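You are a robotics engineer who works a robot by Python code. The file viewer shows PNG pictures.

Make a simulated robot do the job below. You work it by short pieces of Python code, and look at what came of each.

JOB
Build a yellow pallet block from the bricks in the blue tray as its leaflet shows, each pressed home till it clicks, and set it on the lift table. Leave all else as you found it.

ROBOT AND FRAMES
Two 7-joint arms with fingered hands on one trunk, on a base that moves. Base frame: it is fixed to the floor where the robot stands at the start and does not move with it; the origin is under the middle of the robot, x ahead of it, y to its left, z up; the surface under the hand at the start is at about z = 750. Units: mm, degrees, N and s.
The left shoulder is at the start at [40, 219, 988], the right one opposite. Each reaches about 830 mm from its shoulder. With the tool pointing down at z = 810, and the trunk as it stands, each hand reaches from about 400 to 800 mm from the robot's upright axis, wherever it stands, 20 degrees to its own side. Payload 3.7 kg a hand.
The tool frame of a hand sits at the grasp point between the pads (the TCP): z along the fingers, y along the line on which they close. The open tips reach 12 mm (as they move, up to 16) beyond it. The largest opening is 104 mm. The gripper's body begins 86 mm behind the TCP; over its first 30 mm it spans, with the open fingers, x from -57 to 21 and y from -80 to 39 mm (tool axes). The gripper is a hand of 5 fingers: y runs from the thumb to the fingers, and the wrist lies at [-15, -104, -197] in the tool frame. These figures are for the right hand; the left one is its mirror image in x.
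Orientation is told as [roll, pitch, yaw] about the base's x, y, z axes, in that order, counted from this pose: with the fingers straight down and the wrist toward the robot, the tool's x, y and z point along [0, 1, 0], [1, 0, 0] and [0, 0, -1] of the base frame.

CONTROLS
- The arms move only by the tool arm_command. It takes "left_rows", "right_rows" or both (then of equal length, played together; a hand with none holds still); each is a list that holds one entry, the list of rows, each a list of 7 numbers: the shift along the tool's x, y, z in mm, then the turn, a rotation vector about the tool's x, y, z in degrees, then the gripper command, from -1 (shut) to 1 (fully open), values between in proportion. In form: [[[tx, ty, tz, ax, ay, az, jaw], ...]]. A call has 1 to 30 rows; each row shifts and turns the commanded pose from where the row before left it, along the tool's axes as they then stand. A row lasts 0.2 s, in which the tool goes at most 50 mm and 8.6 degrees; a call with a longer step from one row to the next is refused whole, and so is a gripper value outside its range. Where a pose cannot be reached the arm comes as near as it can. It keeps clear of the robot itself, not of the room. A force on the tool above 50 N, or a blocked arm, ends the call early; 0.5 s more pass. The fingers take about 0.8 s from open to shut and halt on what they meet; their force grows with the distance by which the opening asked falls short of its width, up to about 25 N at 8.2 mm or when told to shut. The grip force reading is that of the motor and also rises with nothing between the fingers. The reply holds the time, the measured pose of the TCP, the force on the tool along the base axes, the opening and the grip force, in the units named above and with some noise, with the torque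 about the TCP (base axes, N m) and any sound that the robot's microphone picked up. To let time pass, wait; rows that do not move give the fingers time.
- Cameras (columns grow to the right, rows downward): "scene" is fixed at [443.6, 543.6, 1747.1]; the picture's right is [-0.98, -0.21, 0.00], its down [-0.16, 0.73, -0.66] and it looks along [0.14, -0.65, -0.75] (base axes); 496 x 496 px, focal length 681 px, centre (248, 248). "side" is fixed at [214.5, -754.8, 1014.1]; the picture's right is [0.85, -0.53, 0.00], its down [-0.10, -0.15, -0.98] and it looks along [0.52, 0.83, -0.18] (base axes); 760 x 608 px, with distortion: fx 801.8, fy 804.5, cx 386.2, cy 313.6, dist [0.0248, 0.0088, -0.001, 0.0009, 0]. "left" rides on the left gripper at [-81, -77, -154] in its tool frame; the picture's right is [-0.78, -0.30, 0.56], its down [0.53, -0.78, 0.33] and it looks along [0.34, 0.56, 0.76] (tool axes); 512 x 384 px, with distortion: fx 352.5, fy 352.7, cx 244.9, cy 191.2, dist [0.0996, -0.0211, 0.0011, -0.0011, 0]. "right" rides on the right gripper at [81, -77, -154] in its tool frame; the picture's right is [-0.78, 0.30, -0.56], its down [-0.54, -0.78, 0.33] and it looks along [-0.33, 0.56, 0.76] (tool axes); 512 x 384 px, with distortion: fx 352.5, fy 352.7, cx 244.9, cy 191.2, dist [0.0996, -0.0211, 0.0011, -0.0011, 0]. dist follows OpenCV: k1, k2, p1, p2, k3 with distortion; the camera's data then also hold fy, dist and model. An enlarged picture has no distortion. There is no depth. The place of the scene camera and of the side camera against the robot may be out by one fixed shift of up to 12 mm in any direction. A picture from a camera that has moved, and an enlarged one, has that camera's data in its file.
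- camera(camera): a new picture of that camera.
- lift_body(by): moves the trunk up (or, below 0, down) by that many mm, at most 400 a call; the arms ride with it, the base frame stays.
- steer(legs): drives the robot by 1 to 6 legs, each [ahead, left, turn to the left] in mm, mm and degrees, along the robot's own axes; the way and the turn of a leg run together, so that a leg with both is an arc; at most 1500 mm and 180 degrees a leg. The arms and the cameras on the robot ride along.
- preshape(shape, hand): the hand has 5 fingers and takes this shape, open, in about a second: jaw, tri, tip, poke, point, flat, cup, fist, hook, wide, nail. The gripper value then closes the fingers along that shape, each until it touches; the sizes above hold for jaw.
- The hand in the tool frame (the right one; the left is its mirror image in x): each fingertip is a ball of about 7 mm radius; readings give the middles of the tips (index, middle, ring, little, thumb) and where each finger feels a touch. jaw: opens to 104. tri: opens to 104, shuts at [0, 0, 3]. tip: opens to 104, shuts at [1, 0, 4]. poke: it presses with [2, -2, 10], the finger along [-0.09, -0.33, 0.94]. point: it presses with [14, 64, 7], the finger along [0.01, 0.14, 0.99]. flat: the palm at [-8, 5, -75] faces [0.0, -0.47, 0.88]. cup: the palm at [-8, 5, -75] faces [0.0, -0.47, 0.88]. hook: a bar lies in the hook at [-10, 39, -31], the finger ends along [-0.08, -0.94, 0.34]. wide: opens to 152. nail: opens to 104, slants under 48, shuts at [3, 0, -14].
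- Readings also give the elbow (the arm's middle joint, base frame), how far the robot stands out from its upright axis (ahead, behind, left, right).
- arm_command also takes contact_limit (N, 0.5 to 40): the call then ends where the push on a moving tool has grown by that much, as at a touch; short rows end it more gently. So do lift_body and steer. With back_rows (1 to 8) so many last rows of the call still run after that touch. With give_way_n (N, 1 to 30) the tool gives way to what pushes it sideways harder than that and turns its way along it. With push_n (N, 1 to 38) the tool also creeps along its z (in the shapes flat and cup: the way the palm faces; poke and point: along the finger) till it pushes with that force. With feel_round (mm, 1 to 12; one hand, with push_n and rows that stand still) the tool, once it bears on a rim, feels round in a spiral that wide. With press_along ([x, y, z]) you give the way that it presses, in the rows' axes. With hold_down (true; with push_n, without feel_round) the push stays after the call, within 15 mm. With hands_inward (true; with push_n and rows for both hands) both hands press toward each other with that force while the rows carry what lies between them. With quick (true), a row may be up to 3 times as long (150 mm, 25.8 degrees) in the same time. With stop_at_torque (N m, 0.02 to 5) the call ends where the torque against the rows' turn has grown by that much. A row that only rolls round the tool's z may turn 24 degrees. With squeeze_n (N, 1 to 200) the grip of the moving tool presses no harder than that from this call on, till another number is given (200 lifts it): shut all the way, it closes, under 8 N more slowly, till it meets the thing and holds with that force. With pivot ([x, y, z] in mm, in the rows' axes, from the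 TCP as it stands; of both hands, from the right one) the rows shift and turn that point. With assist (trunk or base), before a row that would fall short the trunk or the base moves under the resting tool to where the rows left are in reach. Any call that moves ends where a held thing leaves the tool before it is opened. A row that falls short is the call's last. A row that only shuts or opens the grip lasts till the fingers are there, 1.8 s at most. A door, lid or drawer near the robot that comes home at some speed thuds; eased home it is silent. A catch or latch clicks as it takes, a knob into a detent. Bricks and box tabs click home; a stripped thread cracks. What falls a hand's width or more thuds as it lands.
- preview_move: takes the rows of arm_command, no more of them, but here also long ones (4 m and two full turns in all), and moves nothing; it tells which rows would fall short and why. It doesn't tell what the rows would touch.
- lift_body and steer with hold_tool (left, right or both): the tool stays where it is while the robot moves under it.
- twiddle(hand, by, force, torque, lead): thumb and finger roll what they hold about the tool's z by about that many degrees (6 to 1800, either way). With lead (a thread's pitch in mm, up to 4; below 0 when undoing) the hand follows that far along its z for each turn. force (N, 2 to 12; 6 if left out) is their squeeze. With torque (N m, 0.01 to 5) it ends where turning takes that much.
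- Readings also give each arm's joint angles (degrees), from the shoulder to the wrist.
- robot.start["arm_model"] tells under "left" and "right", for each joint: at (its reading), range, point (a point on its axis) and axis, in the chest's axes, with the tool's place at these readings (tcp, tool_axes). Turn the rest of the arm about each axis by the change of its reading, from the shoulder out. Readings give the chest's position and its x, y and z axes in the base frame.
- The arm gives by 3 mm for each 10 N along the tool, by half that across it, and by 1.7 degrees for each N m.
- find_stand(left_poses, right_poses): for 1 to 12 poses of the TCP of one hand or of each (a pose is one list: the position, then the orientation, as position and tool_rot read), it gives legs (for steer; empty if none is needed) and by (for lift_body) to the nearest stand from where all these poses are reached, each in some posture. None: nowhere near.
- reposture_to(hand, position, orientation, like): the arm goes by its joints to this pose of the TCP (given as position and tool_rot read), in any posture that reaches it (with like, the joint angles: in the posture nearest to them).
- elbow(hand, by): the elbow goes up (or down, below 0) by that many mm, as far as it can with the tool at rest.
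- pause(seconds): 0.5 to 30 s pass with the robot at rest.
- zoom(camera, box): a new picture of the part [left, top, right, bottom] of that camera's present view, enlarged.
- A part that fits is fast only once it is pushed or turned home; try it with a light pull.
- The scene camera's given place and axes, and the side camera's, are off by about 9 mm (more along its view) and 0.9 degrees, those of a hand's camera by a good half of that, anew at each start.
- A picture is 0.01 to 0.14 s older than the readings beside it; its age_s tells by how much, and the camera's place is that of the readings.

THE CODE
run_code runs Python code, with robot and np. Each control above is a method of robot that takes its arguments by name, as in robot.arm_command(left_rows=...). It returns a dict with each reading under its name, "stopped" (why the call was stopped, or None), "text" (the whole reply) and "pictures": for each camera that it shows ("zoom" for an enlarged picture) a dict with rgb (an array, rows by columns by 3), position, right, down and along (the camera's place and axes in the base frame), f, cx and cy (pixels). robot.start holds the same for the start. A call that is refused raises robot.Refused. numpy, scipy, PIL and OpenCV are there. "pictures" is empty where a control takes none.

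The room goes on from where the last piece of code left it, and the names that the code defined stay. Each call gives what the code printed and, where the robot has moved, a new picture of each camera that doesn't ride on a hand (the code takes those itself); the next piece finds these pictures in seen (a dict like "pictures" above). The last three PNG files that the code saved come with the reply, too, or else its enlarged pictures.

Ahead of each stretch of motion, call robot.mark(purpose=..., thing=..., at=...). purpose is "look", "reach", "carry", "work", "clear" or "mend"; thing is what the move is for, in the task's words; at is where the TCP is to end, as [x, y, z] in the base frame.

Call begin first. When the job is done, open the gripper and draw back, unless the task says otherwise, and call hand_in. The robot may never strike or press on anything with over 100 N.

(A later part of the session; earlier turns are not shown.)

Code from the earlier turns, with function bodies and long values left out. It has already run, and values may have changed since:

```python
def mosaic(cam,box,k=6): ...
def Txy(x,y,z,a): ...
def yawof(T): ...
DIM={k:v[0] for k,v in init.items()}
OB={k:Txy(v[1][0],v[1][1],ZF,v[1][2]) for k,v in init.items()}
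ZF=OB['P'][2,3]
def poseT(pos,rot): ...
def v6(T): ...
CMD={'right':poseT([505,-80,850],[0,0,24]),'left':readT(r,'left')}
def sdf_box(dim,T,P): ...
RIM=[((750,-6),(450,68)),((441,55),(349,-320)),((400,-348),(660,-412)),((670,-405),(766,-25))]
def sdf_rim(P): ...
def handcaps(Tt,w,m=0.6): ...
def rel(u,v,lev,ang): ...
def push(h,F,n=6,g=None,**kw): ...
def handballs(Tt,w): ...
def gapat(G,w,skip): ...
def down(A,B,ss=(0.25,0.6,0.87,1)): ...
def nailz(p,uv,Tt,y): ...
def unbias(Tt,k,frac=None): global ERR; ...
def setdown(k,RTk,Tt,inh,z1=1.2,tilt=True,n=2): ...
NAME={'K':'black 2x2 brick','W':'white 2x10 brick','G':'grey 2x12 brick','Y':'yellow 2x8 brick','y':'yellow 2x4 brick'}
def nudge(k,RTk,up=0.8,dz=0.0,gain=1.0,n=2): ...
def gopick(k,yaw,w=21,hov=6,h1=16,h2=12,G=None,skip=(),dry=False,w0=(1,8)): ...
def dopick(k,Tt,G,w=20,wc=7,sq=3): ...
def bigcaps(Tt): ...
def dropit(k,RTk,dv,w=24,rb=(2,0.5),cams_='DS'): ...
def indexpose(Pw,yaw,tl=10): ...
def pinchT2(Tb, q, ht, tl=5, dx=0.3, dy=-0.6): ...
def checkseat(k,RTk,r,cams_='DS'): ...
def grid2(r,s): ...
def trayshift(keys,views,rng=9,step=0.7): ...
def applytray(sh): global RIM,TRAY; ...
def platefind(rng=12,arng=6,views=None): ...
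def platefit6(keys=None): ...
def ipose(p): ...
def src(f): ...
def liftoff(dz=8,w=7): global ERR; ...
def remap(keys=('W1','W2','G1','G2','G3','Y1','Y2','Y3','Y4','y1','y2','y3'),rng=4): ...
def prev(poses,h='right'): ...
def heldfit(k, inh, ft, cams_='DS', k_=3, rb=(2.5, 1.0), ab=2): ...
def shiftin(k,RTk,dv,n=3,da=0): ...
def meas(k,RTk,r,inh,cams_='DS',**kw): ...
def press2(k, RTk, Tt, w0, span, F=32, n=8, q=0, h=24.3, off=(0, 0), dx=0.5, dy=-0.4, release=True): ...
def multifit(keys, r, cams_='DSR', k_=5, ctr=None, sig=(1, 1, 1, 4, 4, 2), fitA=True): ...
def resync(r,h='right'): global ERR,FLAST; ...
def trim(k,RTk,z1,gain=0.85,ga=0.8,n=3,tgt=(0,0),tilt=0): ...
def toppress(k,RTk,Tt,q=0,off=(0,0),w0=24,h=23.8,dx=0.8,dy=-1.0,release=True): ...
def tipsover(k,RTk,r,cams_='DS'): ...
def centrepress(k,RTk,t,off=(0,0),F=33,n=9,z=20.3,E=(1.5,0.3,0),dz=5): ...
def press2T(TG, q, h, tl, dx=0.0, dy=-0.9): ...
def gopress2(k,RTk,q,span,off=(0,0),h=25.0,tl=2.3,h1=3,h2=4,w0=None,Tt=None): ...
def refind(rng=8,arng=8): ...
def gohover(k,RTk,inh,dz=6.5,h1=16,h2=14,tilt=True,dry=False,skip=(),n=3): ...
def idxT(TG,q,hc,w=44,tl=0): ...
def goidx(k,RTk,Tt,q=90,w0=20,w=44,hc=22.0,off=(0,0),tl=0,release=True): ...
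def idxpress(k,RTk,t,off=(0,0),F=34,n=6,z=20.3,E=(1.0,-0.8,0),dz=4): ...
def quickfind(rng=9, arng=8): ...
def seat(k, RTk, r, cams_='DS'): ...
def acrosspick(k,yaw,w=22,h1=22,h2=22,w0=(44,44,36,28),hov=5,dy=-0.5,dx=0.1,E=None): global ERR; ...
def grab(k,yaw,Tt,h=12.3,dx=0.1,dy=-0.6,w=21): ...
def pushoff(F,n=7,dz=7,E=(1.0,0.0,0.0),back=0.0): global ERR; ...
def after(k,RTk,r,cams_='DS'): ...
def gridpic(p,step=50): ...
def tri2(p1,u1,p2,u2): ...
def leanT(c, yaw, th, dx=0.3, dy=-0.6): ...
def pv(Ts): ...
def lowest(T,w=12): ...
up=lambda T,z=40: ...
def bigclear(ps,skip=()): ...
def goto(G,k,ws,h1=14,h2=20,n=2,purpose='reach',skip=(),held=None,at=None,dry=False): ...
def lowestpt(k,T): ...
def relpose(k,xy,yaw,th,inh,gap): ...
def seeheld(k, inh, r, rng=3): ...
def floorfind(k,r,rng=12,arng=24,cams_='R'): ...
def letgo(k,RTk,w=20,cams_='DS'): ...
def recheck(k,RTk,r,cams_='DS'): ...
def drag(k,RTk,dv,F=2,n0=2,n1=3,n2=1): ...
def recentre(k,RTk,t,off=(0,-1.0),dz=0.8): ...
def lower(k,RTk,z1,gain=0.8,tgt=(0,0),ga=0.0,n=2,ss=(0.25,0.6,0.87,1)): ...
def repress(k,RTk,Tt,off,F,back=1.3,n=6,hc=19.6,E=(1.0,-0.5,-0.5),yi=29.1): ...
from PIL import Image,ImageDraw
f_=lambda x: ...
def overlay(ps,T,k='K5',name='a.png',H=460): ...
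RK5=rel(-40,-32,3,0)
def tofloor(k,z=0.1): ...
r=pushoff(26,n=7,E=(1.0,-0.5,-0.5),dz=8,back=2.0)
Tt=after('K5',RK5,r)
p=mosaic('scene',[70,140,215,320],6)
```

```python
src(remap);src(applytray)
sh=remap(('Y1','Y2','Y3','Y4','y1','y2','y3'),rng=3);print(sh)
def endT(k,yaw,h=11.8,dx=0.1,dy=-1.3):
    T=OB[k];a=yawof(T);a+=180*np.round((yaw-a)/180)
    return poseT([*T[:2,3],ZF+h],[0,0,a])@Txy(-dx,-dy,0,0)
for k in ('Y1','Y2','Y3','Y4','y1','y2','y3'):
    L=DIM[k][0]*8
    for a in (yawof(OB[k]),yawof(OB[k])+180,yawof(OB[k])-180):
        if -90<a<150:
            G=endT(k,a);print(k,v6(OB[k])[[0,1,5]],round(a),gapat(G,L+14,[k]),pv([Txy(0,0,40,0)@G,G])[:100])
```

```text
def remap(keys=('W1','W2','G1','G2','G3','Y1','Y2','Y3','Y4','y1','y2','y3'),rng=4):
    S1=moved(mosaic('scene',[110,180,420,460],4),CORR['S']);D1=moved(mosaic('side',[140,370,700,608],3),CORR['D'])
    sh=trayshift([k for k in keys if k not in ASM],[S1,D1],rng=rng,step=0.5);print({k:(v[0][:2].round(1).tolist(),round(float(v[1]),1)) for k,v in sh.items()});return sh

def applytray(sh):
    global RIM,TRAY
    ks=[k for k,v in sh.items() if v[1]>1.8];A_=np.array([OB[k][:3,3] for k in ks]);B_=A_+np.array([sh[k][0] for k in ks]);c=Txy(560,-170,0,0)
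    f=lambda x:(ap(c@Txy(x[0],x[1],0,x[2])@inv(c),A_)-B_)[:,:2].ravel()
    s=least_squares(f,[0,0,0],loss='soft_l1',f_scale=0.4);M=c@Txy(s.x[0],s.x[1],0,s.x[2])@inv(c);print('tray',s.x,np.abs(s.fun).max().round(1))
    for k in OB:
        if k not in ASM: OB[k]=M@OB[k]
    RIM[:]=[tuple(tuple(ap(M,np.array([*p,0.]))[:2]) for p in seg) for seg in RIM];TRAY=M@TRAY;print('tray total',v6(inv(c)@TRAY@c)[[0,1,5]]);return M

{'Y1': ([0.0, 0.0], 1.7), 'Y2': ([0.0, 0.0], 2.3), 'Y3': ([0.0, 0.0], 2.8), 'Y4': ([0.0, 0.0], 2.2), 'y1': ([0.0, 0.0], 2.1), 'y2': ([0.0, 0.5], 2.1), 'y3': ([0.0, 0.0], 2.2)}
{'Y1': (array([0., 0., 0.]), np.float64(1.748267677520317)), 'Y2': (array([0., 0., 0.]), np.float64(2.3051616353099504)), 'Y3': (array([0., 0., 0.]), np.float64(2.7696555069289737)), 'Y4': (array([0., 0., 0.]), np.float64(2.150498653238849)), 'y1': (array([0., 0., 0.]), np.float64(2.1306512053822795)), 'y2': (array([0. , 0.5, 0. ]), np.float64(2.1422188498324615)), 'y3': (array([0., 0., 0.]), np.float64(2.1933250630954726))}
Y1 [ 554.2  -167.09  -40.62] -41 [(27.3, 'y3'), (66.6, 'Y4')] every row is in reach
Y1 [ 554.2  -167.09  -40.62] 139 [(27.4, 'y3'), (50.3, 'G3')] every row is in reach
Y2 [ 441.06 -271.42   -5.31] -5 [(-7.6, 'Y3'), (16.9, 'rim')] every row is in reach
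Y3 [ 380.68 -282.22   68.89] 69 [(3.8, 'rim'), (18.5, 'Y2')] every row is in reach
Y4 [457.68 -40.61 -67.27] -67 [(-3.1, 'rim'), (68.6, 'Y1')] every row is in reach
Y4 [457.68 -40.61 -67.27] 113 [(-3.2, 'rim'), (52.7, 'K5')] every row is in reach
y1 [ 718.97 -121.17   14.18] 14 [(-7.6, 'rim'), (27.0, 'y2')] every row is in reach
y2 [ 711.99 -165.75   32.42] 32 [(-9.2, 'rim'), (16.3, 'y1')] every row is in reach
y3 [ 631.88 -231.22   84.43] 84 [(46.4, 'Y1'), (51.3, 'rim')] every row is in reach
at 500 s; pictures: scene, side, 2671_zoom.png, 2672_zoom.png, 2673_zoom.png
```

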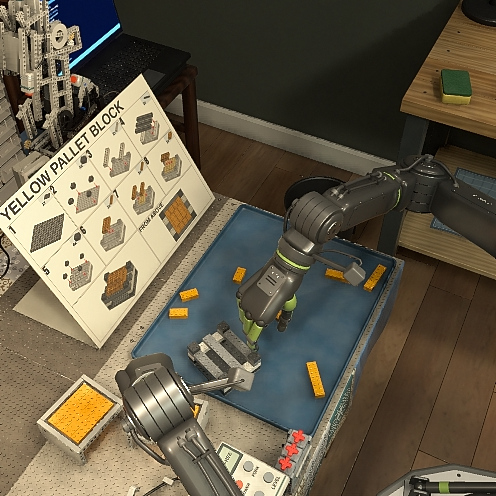

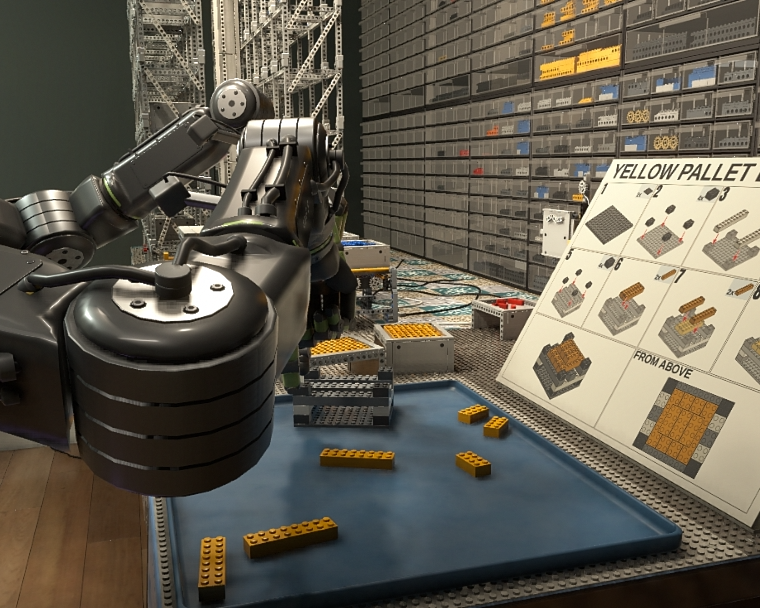

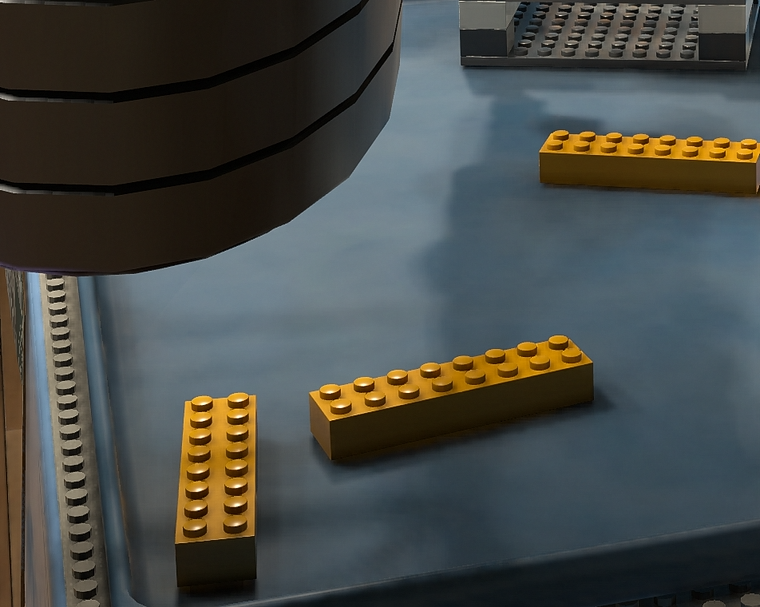

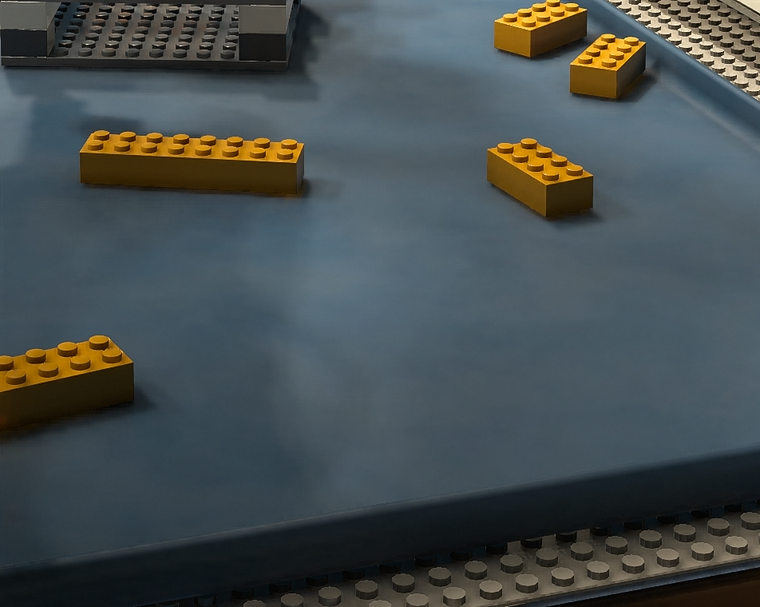

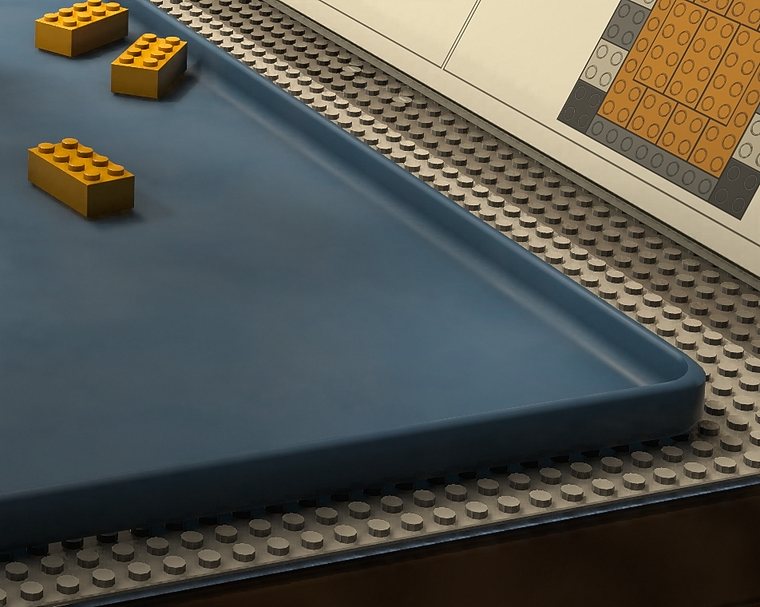

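```python
print(np.round(RIM,1));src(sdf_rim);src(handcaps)
for k,a in (('Y4',-67),('Y4',113),('Y3',69),('y1',14),('y2',32)):
    L=DIM[k][0]*8
    for h in (12,13):
        out=[]
        for w,dy in ((L+14,-1.3),(L+10,-1.3),(L+10,-3.3),(L+10,0.7),(L+12,-4.3),(L+12,1.7)):
            G=endT(k,a,h=h,dy=dy);S,R=handballs(G,w)
            out.append((w,dy,round(float((sdf_box(DIM[k],OB[k],S)-R).min()),1),round(float((sdf_rim(S)-R).min()),1)))
        print(k,a,h,out)
```

```text
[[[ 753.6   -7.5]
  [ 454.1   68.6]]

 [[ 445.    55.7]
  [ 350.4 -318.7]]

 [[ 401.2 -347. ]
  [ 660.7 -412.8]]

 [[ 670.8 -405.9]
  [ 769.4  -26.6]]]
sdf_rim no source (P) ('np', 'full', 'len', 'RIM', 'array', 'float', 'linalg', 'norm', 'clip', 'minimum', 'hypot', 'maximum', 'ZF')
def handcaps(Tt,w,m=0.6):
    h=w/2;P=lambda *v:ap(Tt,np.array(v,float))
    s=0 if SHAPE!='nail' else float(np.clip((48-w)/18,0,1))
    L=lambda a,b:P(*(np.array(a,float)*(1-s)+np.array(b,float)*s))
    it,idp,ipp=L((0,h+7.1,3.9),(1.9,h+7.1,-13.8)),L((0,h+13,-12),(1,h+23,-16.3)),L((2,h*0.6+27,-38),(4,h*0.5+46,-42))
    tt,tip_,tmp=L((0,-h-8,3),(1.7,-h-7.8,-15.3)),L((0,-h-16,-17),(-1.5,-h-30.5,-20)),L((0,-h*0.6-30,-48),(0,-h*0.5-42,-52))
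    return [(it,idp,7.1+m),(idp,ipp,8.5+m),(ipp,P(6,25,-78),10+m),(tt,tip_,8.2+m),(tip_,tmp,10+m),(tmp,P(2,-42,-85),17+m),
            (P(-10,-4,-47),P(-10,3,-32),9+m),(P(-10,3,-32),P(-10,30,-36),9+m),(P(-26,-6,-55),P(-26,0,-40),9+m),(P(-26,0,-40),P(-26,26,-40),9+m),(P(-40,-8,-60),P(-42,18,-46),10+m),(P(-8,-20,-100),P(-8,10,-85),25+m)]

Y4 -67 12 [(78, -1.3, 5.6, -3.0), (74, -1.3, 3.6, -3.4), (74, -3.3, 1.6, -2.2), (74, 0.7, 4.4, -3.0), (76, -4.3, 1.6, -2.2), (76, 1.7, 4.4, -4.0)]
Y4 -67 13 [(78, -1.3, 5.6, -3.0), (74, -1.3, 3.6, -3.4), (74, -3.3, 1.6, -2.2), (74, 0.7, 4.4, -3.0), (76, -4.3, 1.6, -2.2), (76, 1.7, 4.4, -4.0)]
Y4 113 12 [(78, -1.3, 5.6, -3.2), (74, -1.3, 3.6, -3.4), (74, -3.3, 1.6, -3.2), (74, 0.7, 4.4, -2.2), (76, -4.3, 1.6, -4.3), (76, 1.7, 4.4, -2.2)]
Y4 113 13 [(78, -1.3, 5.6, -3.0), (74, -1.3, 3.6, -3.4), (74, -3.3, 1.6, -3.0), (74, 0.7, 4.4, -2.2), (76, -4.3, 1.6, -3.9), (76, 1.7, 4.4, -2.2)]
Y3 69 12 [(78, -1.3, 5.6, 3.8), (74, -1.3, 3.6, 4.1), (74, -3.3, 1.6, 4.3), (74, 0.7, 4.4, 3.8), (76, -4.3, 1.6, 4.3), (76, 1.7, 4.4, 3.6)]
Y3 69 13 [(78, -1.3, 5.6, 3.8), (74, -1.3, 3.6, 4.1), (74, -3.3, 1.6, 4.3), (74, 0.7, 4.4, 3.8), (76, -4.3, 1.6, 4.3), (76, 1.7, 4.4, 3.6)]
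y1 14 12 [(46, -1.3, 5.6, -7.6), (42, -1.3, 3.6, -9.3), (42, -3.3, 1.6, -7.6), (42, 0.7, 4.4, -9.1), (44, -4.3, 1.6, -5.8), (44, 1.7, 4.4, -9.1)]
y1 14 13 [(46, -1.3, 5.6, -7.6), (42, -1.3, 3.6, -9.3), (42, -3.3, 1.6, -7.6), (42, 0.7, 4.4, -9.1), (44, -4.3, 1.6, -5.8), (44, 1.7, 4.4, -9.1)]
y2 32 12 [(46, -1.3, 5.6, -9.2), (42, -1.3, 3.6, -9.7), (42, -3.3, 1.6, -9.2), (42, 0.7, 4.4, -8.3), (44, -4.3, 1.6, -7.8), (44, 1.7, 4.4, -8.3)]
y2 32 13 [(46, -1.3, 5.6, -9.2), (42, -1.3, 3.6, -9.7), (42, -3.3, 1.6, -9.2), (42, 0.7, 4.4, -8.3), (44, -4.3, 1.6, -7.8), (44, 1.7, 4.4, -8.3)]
at 500 s; pictures: none, as the robot has not moved
```

```python
RY4=rel(8,0,3,-90)
r,Tt=acrosspick('Y4',23,w=23,h1=16,h2=30,w0=(44,40,34,28),hov=5,E=(-0.5,-1.0,0.0))
```

```text
9 [ 0.    0.   22.73] [(9.9, 'K5'), (13.9, 'K5'), (15.9, 'K5'), (17.5, 'K5'), (24.4, 'K5'), (29.4, 'Y4'), (19.5, 'Y4'), (11.1, 'Y4'), (3.3, 'Y4')]
every row is in reach
t 502.6 pos [458.0, -39.4, 769.8] rot [-0.2, -0.1, 22.7] F [-0.2, 0.2, 0.2] Tq [-0.01, -0.01, -0.02] w 20.1 gf 0.1 stopped: None
    {'left_mean force': [0.12, -0.33, 0.18], 'right_mean force': [-0.01, -0.13, -0.19], "right joints allow a turn about the tool's z of": [100.0, -230.0]}
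[[0.5, 17.6, 4.2], [-8.8, -4.1, -46.8], [-24.7, -7.1, -55.1], [-36.7, -8.3, -61.3], [0.2, -19.4, 2.8]]
[('R', 'Y4', 339, 363, 0.2), ('D', 'Y4', 17, 271, 0.99), ('S', 'Y4', 342, 359, 0.25)]
Y4 moved [0.03 0.06 0.   0.   0.   0.03]
 tool [458.89 -40.22 768.4 ] [-0.04 -0.   22.65]  minus cmd [ 0.47 -1.03 -2.39] [-0.04 -0.   -0.07]
tips in brick [[0.0, 18.9, 10.8], [0.2, -18.1, 12.2]] TCP over floor 15.01
at 503 s; pictures: scene, side, a.png
```

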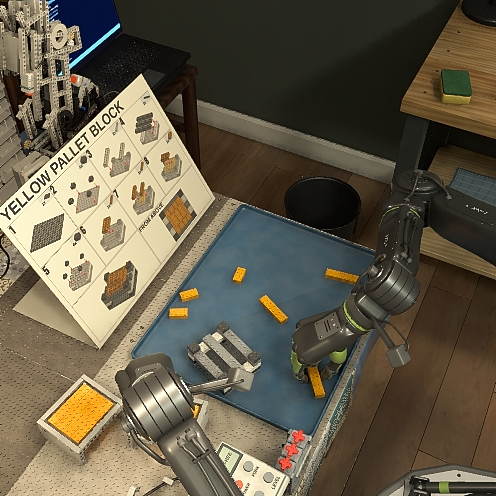

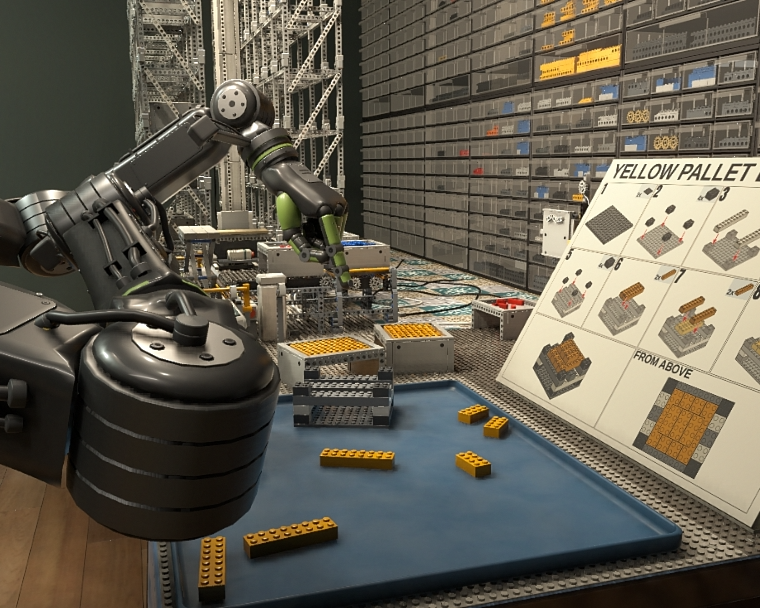

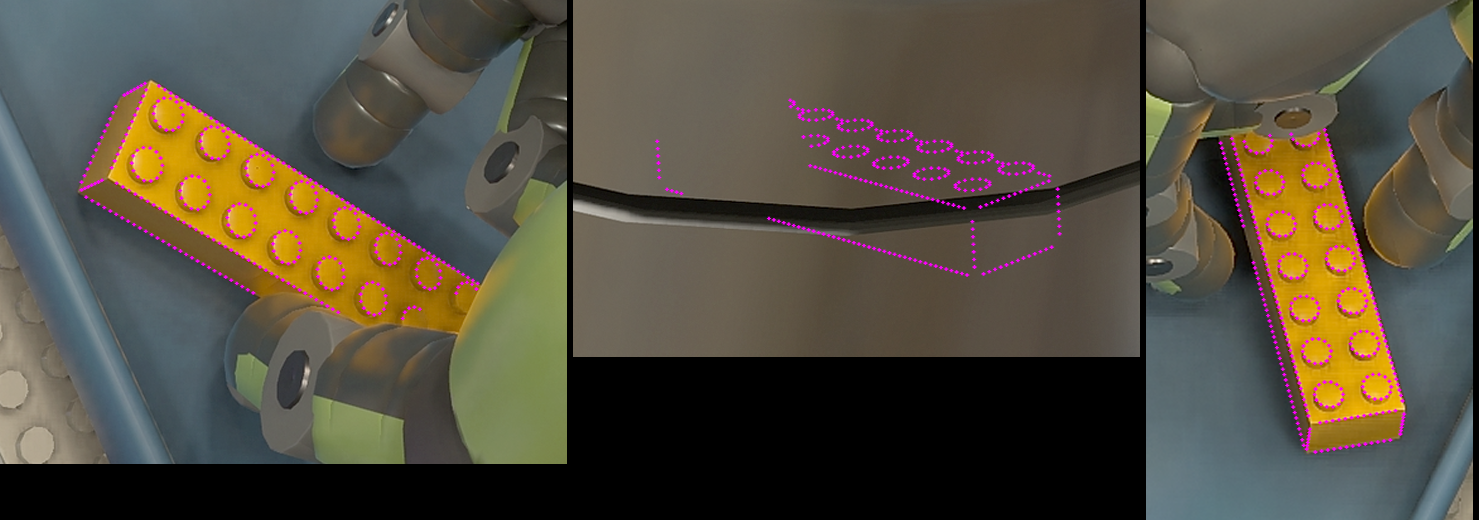

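```python
r,Tt,inh=grab('Y4',23,Tt,h=12.6,w=21)
WH=10;ERR=np.array([0.3,-0.8,0.])
ps=gohover('Y4',RY4,inh,dz=6.5,h1=60,h2=34,tilt=False,dry=True)
```

```text
t 504.3 pos [457.5, -39.9, 767.6] rot [-0.3, -0.1, 22.8] F [-0.1, 0.0, -0.1] Tq [0.0, 0.0, -0.02] w 13.4 gf 2.9 stopped: None
    {'left_mean force': [-0.05, -0.26, 0.15], 'right_mean force': [0.17, -0.05, 0.46], 'right_touch': [[1.1, 8.0, 4.0], None, None, None, [-0.1, -7.9, 2.2]], "right joints allow a turn about the tool's z of": [100.0, -230.0]}
[[1.0, 13.0, 3.5], [-8.9, -4.3, -49.4], [-24.4, -7.0, -60.2], [-36.2, -7.6, -63.2], [0.0, -13.8, 3.1]]
[('R', 'Y4', 273, 287, 0.18)]
in hand [-0.1   0.05 12.7   0.15  0.14 88.87]  tips in brick [[-0.9, 13.0, 9.2], [-0.4, -13.8, 9.6]]
14 [  0.     0.   -37.21] [(7.6, 'rim'), (8.2, 'rim'), (19.2, 'rim'), (34.2, 'rim'), (42.5, 'K5'), (32.1, 'K5'), (24.3, 'K5'), (23.8, 'K5'), (24.8, 'K5'), (23.1, 'K5'), (21.5, 'K5'), (22.8, 'G3'), (16.2, 'G3'), (4.7, 'G3')]
every row is in reach
at 504 s; pictures: scene, side, a.png
```

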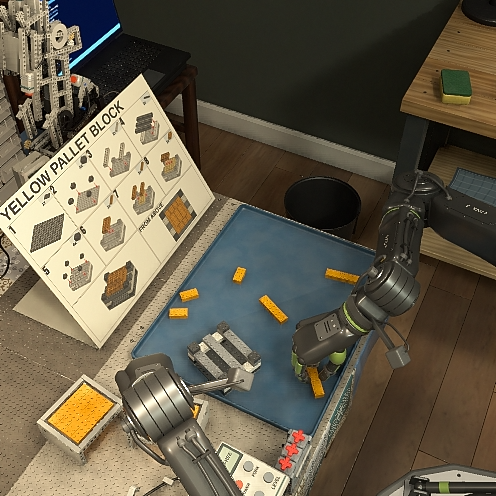

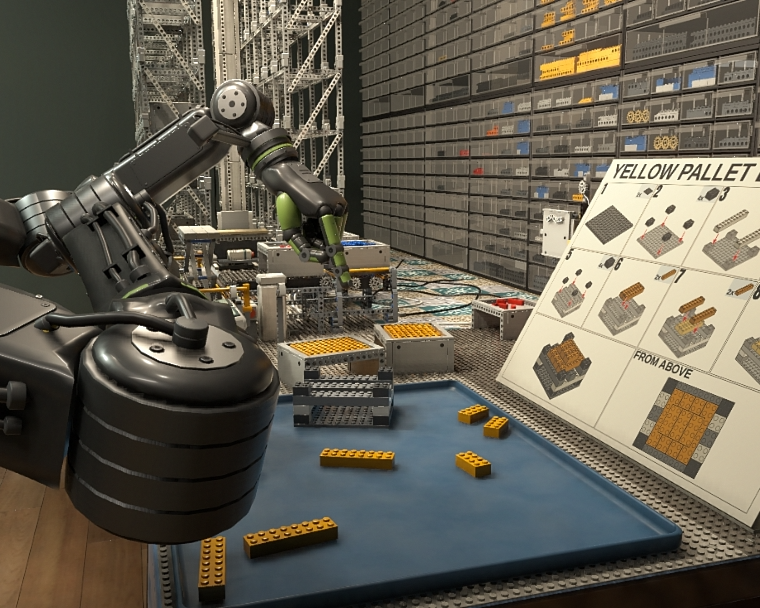

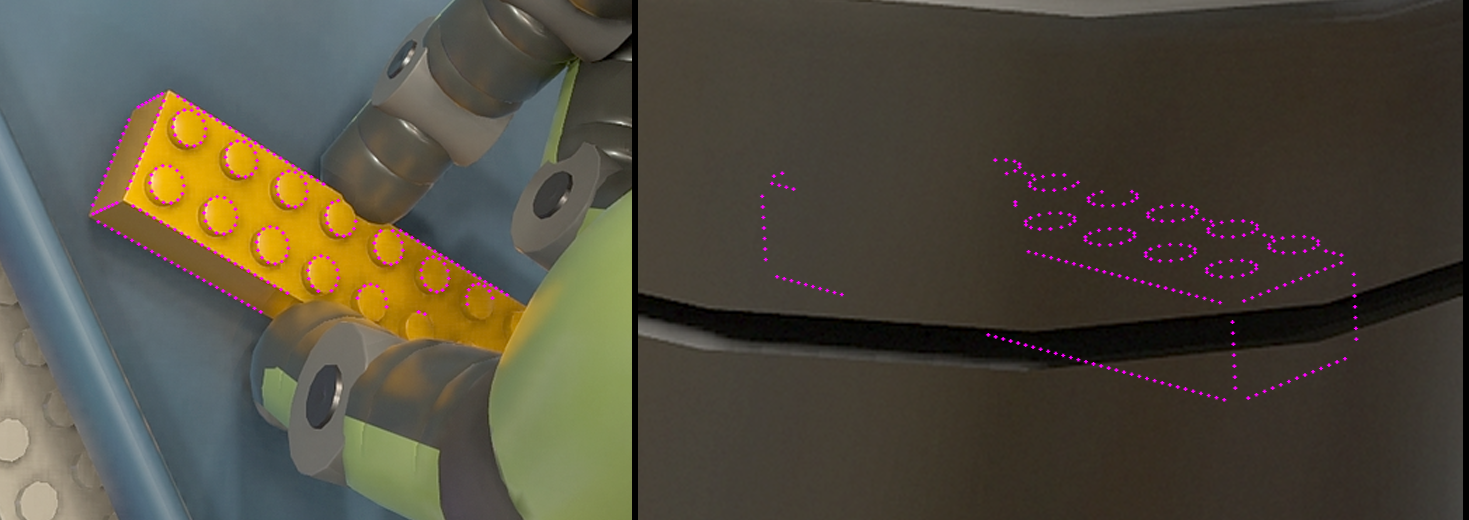

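```python
r=gohover('Y4',RY4,inh,dz=6.5,h1=55,h2=28,tilt=False)
Tt,inh=meas('Y4',RY4,r,inh,rb=(2.5,1),ab=4,co=4.5,sig=(2,2,2,8,8,6))
```

```text
14 [  0.     0.   -37.21] [(7.6, 'rim'), (8.2, 'rim'), (18.0, 'rim'), (32.0, 'rim'), (40.2, 'K5'), (28.3, 'K5'), (19.0, 'K5'), (18.4, 'K5'), (19.3, 'K5'), (18.1, 'K5'), (17.1, 'K5'), (19.2, 'G3'), (13.6, 'G3'), (4.7, 'G3')]
every row is in reach
t 507.9 pos [619.5, -42.0, 802.6] rot [-0.4, -0.3, -37.3] F [-0.5, -0.7, 0.0] Tq [0.01, 0.03, 0.0] w 13.5 gf 3.4 stopped: None
    {'left_mean force': [0.19, 0.04, -0.02], 'right_mean force': [-0.12, -0.02, 0.18], 'right_touch': [[0.8, 7.7, 4.5], None, None, None, [-0.1, -7.9, 3.5]], "right joints allow a turn about the tool's z of": [80.0, -180.0]}
[[1.0, 13.0, 3.5], [-8.1, -4.5, -53.1], [-25.4, -5.7, -60.7], [-36.2, -7.5, -65.9], [0.0, -13.8, 3.1]]
plate moved [ 0.01  0.01 -0.  ]
 tool [620.97 -41.81 802.6 ] [ -0.18  -0.33 -37.3 ]  minus cmd [ 0.96  0.78 -1.95] [-0.18 -0.33 -0.09]
[('R', 'Y4', 269, 290, 0.19), ('D', 'Y4', 329, 350, 0.29)]
in hand [ 0.27  0.09 12.64  0.61  0.48 89.16]  tips in brick [[-0.7, 12.9, 9.2], [-0.1, -13.9, 9.5]]
OFFSET [-2.   -0.29  4.59  0.26  0.5  -0.38]
at 508 s; pictures: scene, side, a.png
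```

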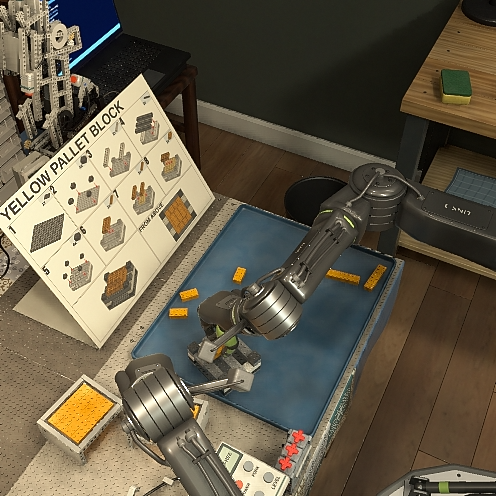

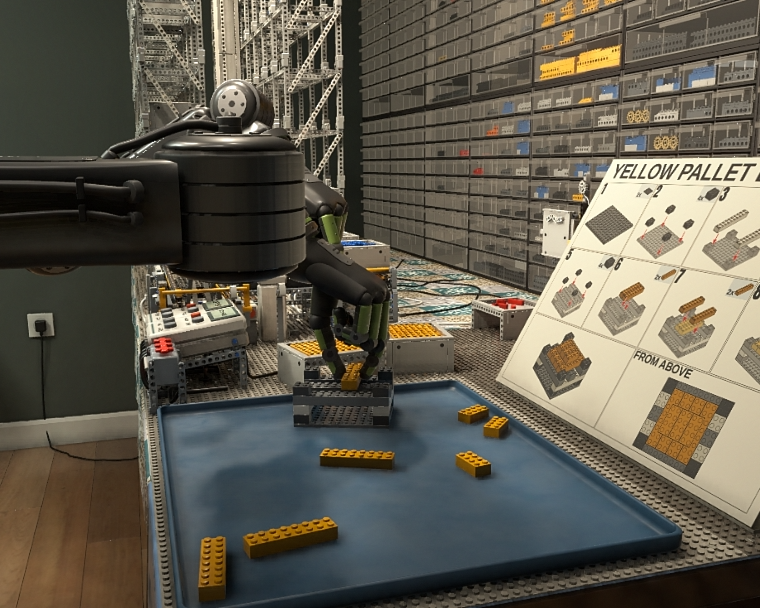

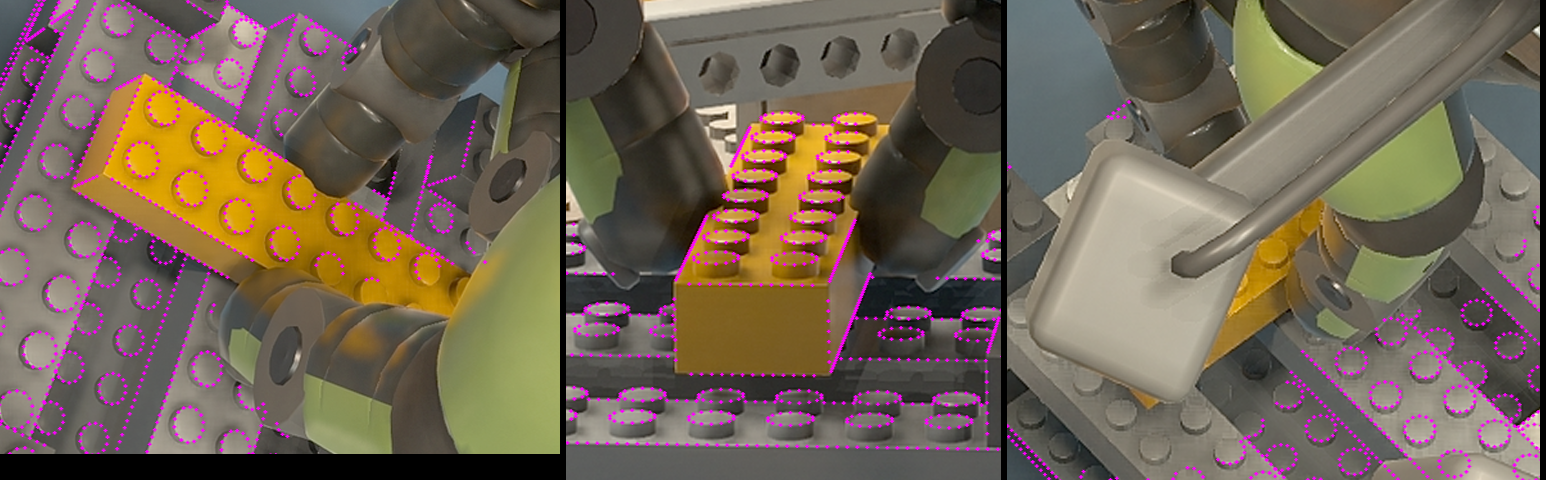

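```python
r=lower('Y4',RY4,2.1,gain=0.75,ga=0.0)
Tt,inh=meas('Y4',RY4,r,inh,cams_='D',rb=(1.5,1),ab=1.5,co=3.5,sig=(2,2,2,6,6,5))
```

```text
t 510.0 pos [617.9, -42.0, 801.4] rot [-0.3, -0.3, -37.2] F [-0.3, 0.8, -0.4] Tq [-0.02, 0.02, 0.01] w 13.5 gf 2.6 stopped: None
    {'left_mean force': [0.23, -0.07, -0.09], 'right_mean force': [-0.15, 0.15, -0.06], 'right_touch': [[1.2, 8.4, 4.1], None, None, None, [0.3, -7.9, 2.5]], "right joints allow a turn about the tool's z of": [80.0, -180.0]}
plate moved [-0.    0.05  0.01]
 tool [619.99 -43.84 800.38] [ -0.14  -0.3  -37.23]  minus cmd [ 0.7   0.09 -1.69] [-0.14 -0.3  -0.02]
[('R', 'Y4', 271, 289, 0.22), ('D', 'Y4', 333, 350, 0.29)]
in hand [ 0.23  0.09 12.64  0.58  0.45 89.17]  tips in brick [[-0.7, 12.9, 9.2], [-0.1, -13.9, 9.5]]
OFFSET [ 0.28  0.11  2.38  0.25  0.5  -0.33]
at 510 s; pictures: scene, side, a.png
```

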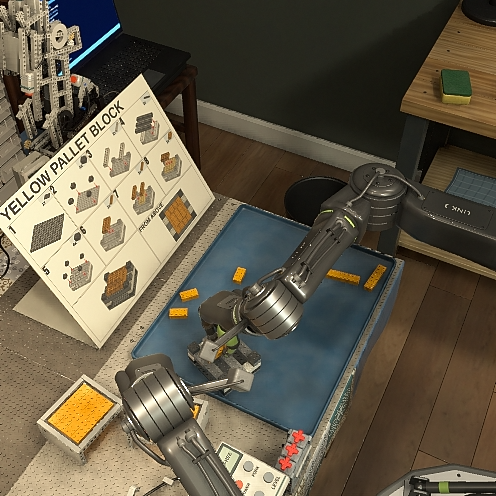

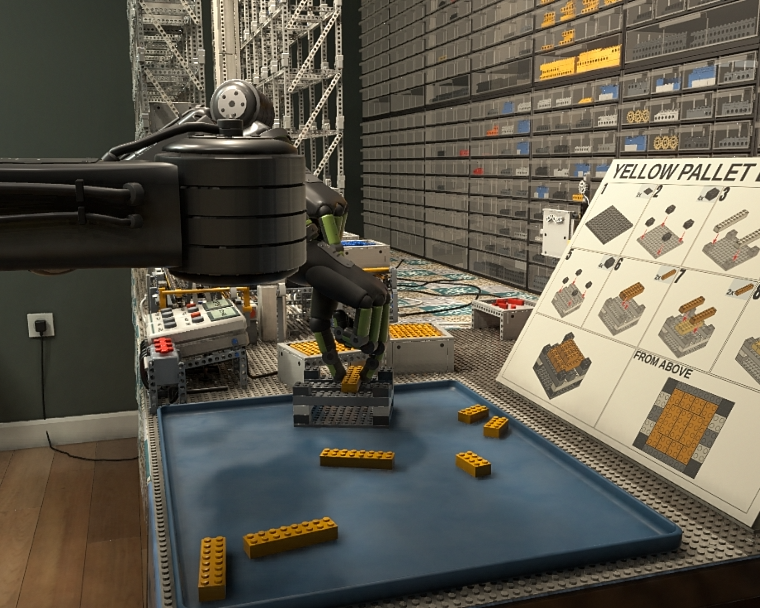

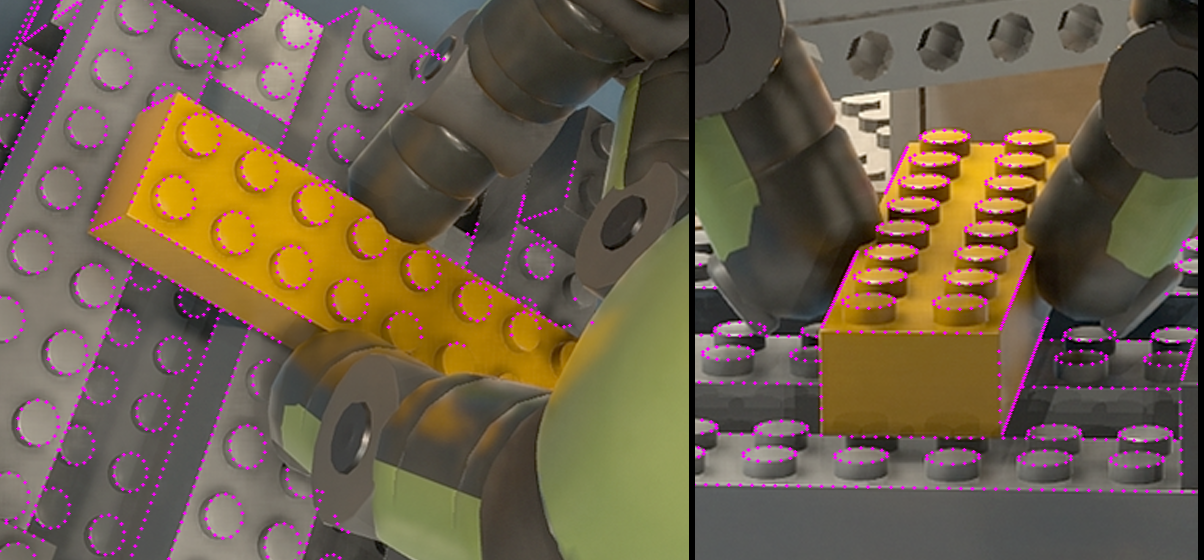

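```python
r=shiftin('Y4',RY4,(-0.12,-0.05,-1.2))
Tt,inh=meas('Y4',RY4,r,inh,cams_='D',rb=(1.5,1),ab=1.5,co=3,sig=(2,2,2,6,6,5))
```

```text
t 510.6 pos [617.7, -43.9, 800.6] rot [-0.3, -0.3, -37.2] F [-0.6, 0.6, 0.4] Tq [-0.01, 0.01, 0.02] w 13.5 gf 2.5 stopped: None
    {'left_mean force': [-0.14, 0.0, -0.03], 'right_mean force': [0.07, 0.62, 0.56], 'right_touch': [[0.6, 8.2, 3.6], None, None, None, [-0.9, -7.5, 1.9]], "right joints allow a turn about the tool's z of": [80.0, -180.0]}
plate moved [ 0.19  0.13 -0.07]
 tool [620.39 -43.8  799.19] [ -0.16  -0.3  -37.2 ]  minus cmd [ 1.07  0.   -1.68] [-0.16 -0.3   0.01]
[('R', 'Y4', 274, 294, 0.23), ('D', 'Y4', 331, 352, 0.33)]
in hand [ 0.39 -0.11 12.41  0.77 -0.27 89.01]  tips in brick [[-0.4, 13.0, 9.1], [0.1, -13.8, 9.1]]
OFFSET [-0.01  0.02  1.44 -0.35  0.15 -0.07]
at 511 s; pictures: scene, side, a.png
```

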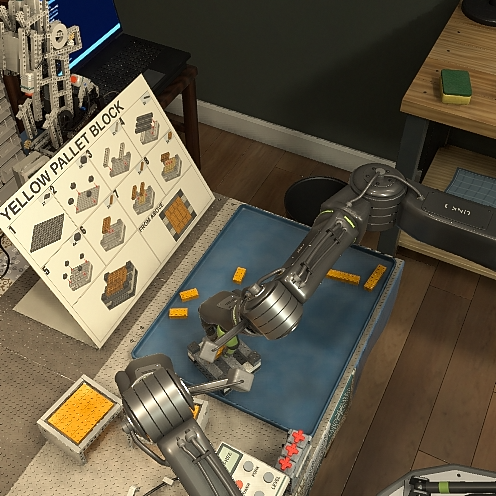

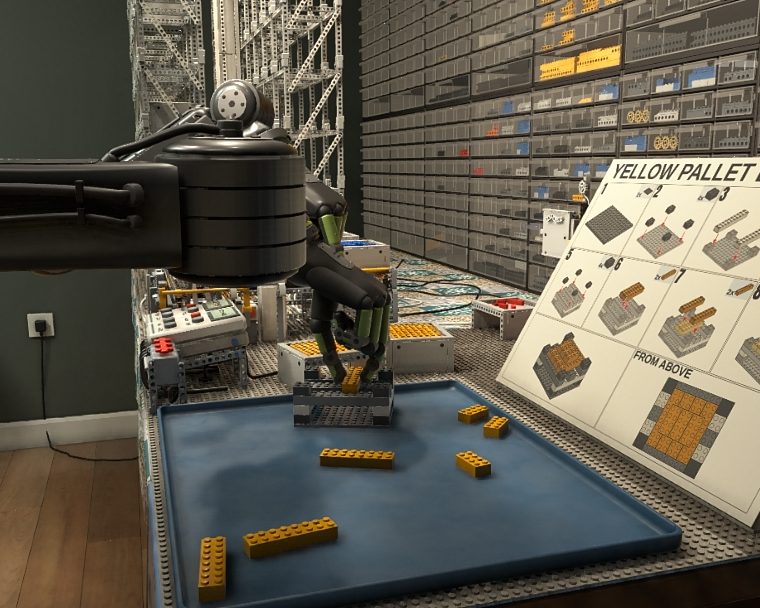

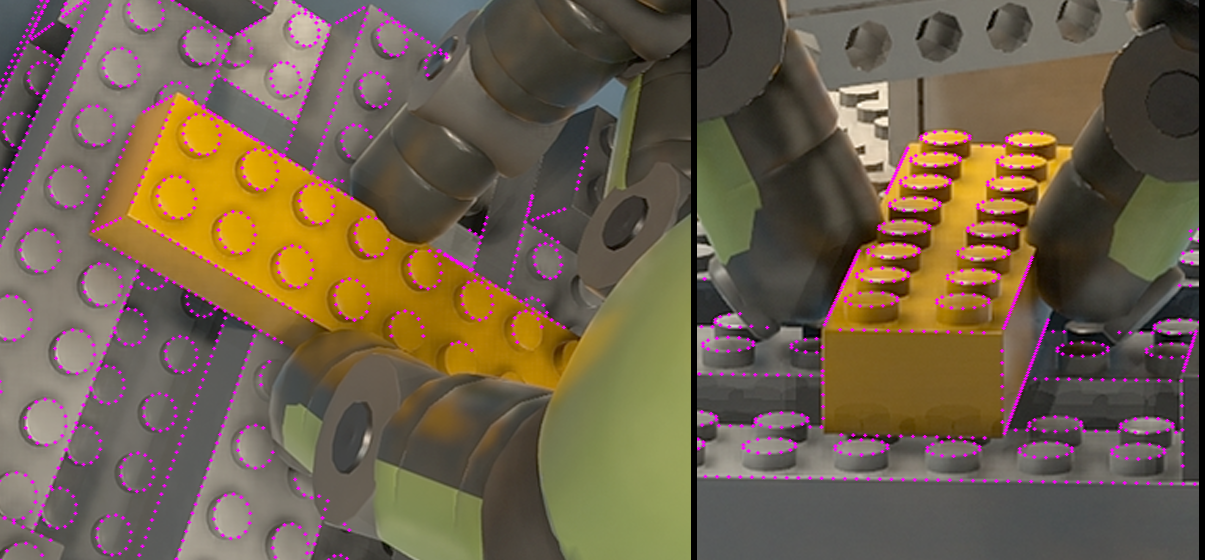

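```python
r=goidx('Y4',RY4,Tt,w0=19,off=(2.3,-1.0),hc=22)
Tt,t=recheck('Y4',RY4,r,cams_='D')
```

```text
t 511.7 pos [618.2, -44.1, 800.4] rot [-0.3, -0.3, -37.3] F [0.0, -0.1, 0.3] Tq [0.01, -0.02, 0.02] w 19.0 gf 0.1 stopped: None
    {'left_mean force': [0.11, 0.07, -0.28], 'right_mean force': [0.28, 0.21, 0.55], 'right_touch': [None, None, None, None, [3.4, -17.0, 10.0]], "right joints allow a turn about the tool's z of": [80.0, -180.0]}
t 513.3 pos [593.7, -27.2, 810.5] rot [0.0, 0.1, -36.2] F [-0.2, 0.2, 0.3] Tq [0.02, 0.0, 0.0] w 44.1 gf 0.0 stopped: None
    {"right joints allow a turn about the tool's z of": [100.0, -190.0]}
[[0.1, 29.1, 3.9], [-8.0, -4.2, -48.2], [-24.9, -7.3, -54.7], [-36.5, -7.8, -61.9], [0.2, -29.2, 2.9]]
plate moved [-0.02 -0.01  0.  ]
 tool [595.75 -25.97 809.73] [  0.06   0.09 -36.23]  minus cmd [ 2.01  1.58 -3.19] [-0.12 -0.22 -0.08]
[('R', 'Y4', 344, 377, 0.28), ('D', 'Y4', 338, 364, 0.28)]
in hand [ 0.48 30.41 22.83  1.32 -1.27 89.9 ]  tips in brick [[0.4, -1.9, 18.9], [0.2, -60.2, 18.2]]
BRICK [ 0.01  0.04  1.52 -1.73  0.08 -0.01] TIPS [[0.4, -1.2, 20.4], [0.2, -59.5, 21.5]]
at 513 s; pictures: scene, side, a.png
```

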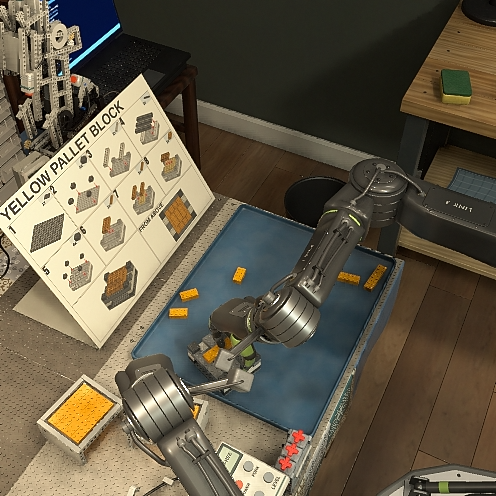

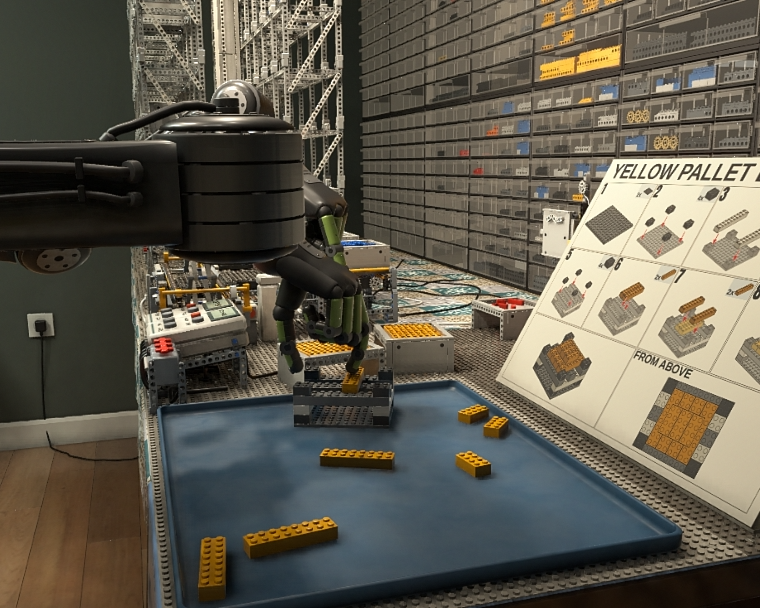

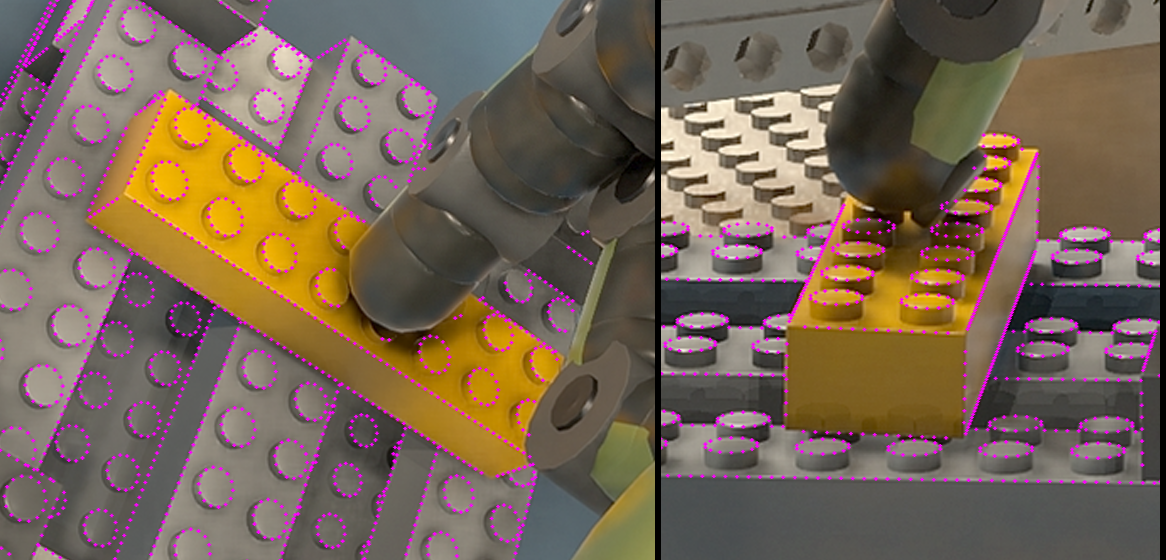

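```python
robot.mark(purpose='work',thing=NAME['Y'],at=(CMD['right'][:3,3]-[0,0,3]).tolist())
r=pushoff(37,n=7,E=(1.0,-0.5,-0.5),dz=8,back=2.5)
Tt=after('Y4',RY4,r,cams_='D')
```

```text
t 515.2 pos [593.7, -25.3, 806.4] rot [1.3, -3.0, -36.6] F [-3.0, -2.7, 37.1] Tq [-0.66, -0.98, -0.1] w 44.2 gf 0.0 stopped: None
    {'left_mean force': [-0.13, -0.05, 0.09], 'right_mean force': [-1.93, -1.5, 34.31], 'right_touch': [[1.5, 30.8, 11.7], None, None, None, None], "right joints allow a turn about the tool's z of": [70.0, -200.0], 'heard': 'click'}
[[0.1, 29.1, 3.9], [-8.0, -4.2, -48.2], [-24.9, -7.3, -54.7], [-36.5, -7.8, -61.9], [0.2, -30.2, 3.0]]
t 516.3 pos [590.3, -23.7, 815.9] rot [0.0, 0.2, -36.2] F [0.6, -0.3, -0.2] Tq [-0.04, -0.02, 0.0] w 42.5 gf 0.2 stopped: None
    {"right joints allow a turn about the tool's z of": [100.0, -190.0]}
[(2415, 0.0, [0.0, 0.0]), (1764, 1.4, [0.0, 0.0]), (1764, -1.3, [0.0, 0.0])]
[('R', 'A', 2386, 2715, 0.31), ('D', 'A', 2954, 3204, 0.34)]
plate moved [ 0.02  0.09 -0.03]
 tool [592.42 -23.73 816.69] [  0.12   0.17 -36.26]  minus cmd [ 2.12 -0.03  0.79] [-0.05 -0.14 -0.11]
[(399, (0, 0, 0)), (286, (0.7, 0, -1.2)), (280, (0.7, 0, 1.2)), (249, (0.7, 5, 0)), (219, (0.7, -5, 0)), (171, (1.45, 0, 0))]
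[('R', 'Y4', 373, 403, 0.33), ('D', 'Y4', 414, 449, 0.27)]
PLATE [614.39 -39.02 -36.13] SEAT [ 0.02  0.04 -0.06  0.21  0.04 -0.03]
Y4 flush
at 516 s; pictures: scene, side, a.png
```

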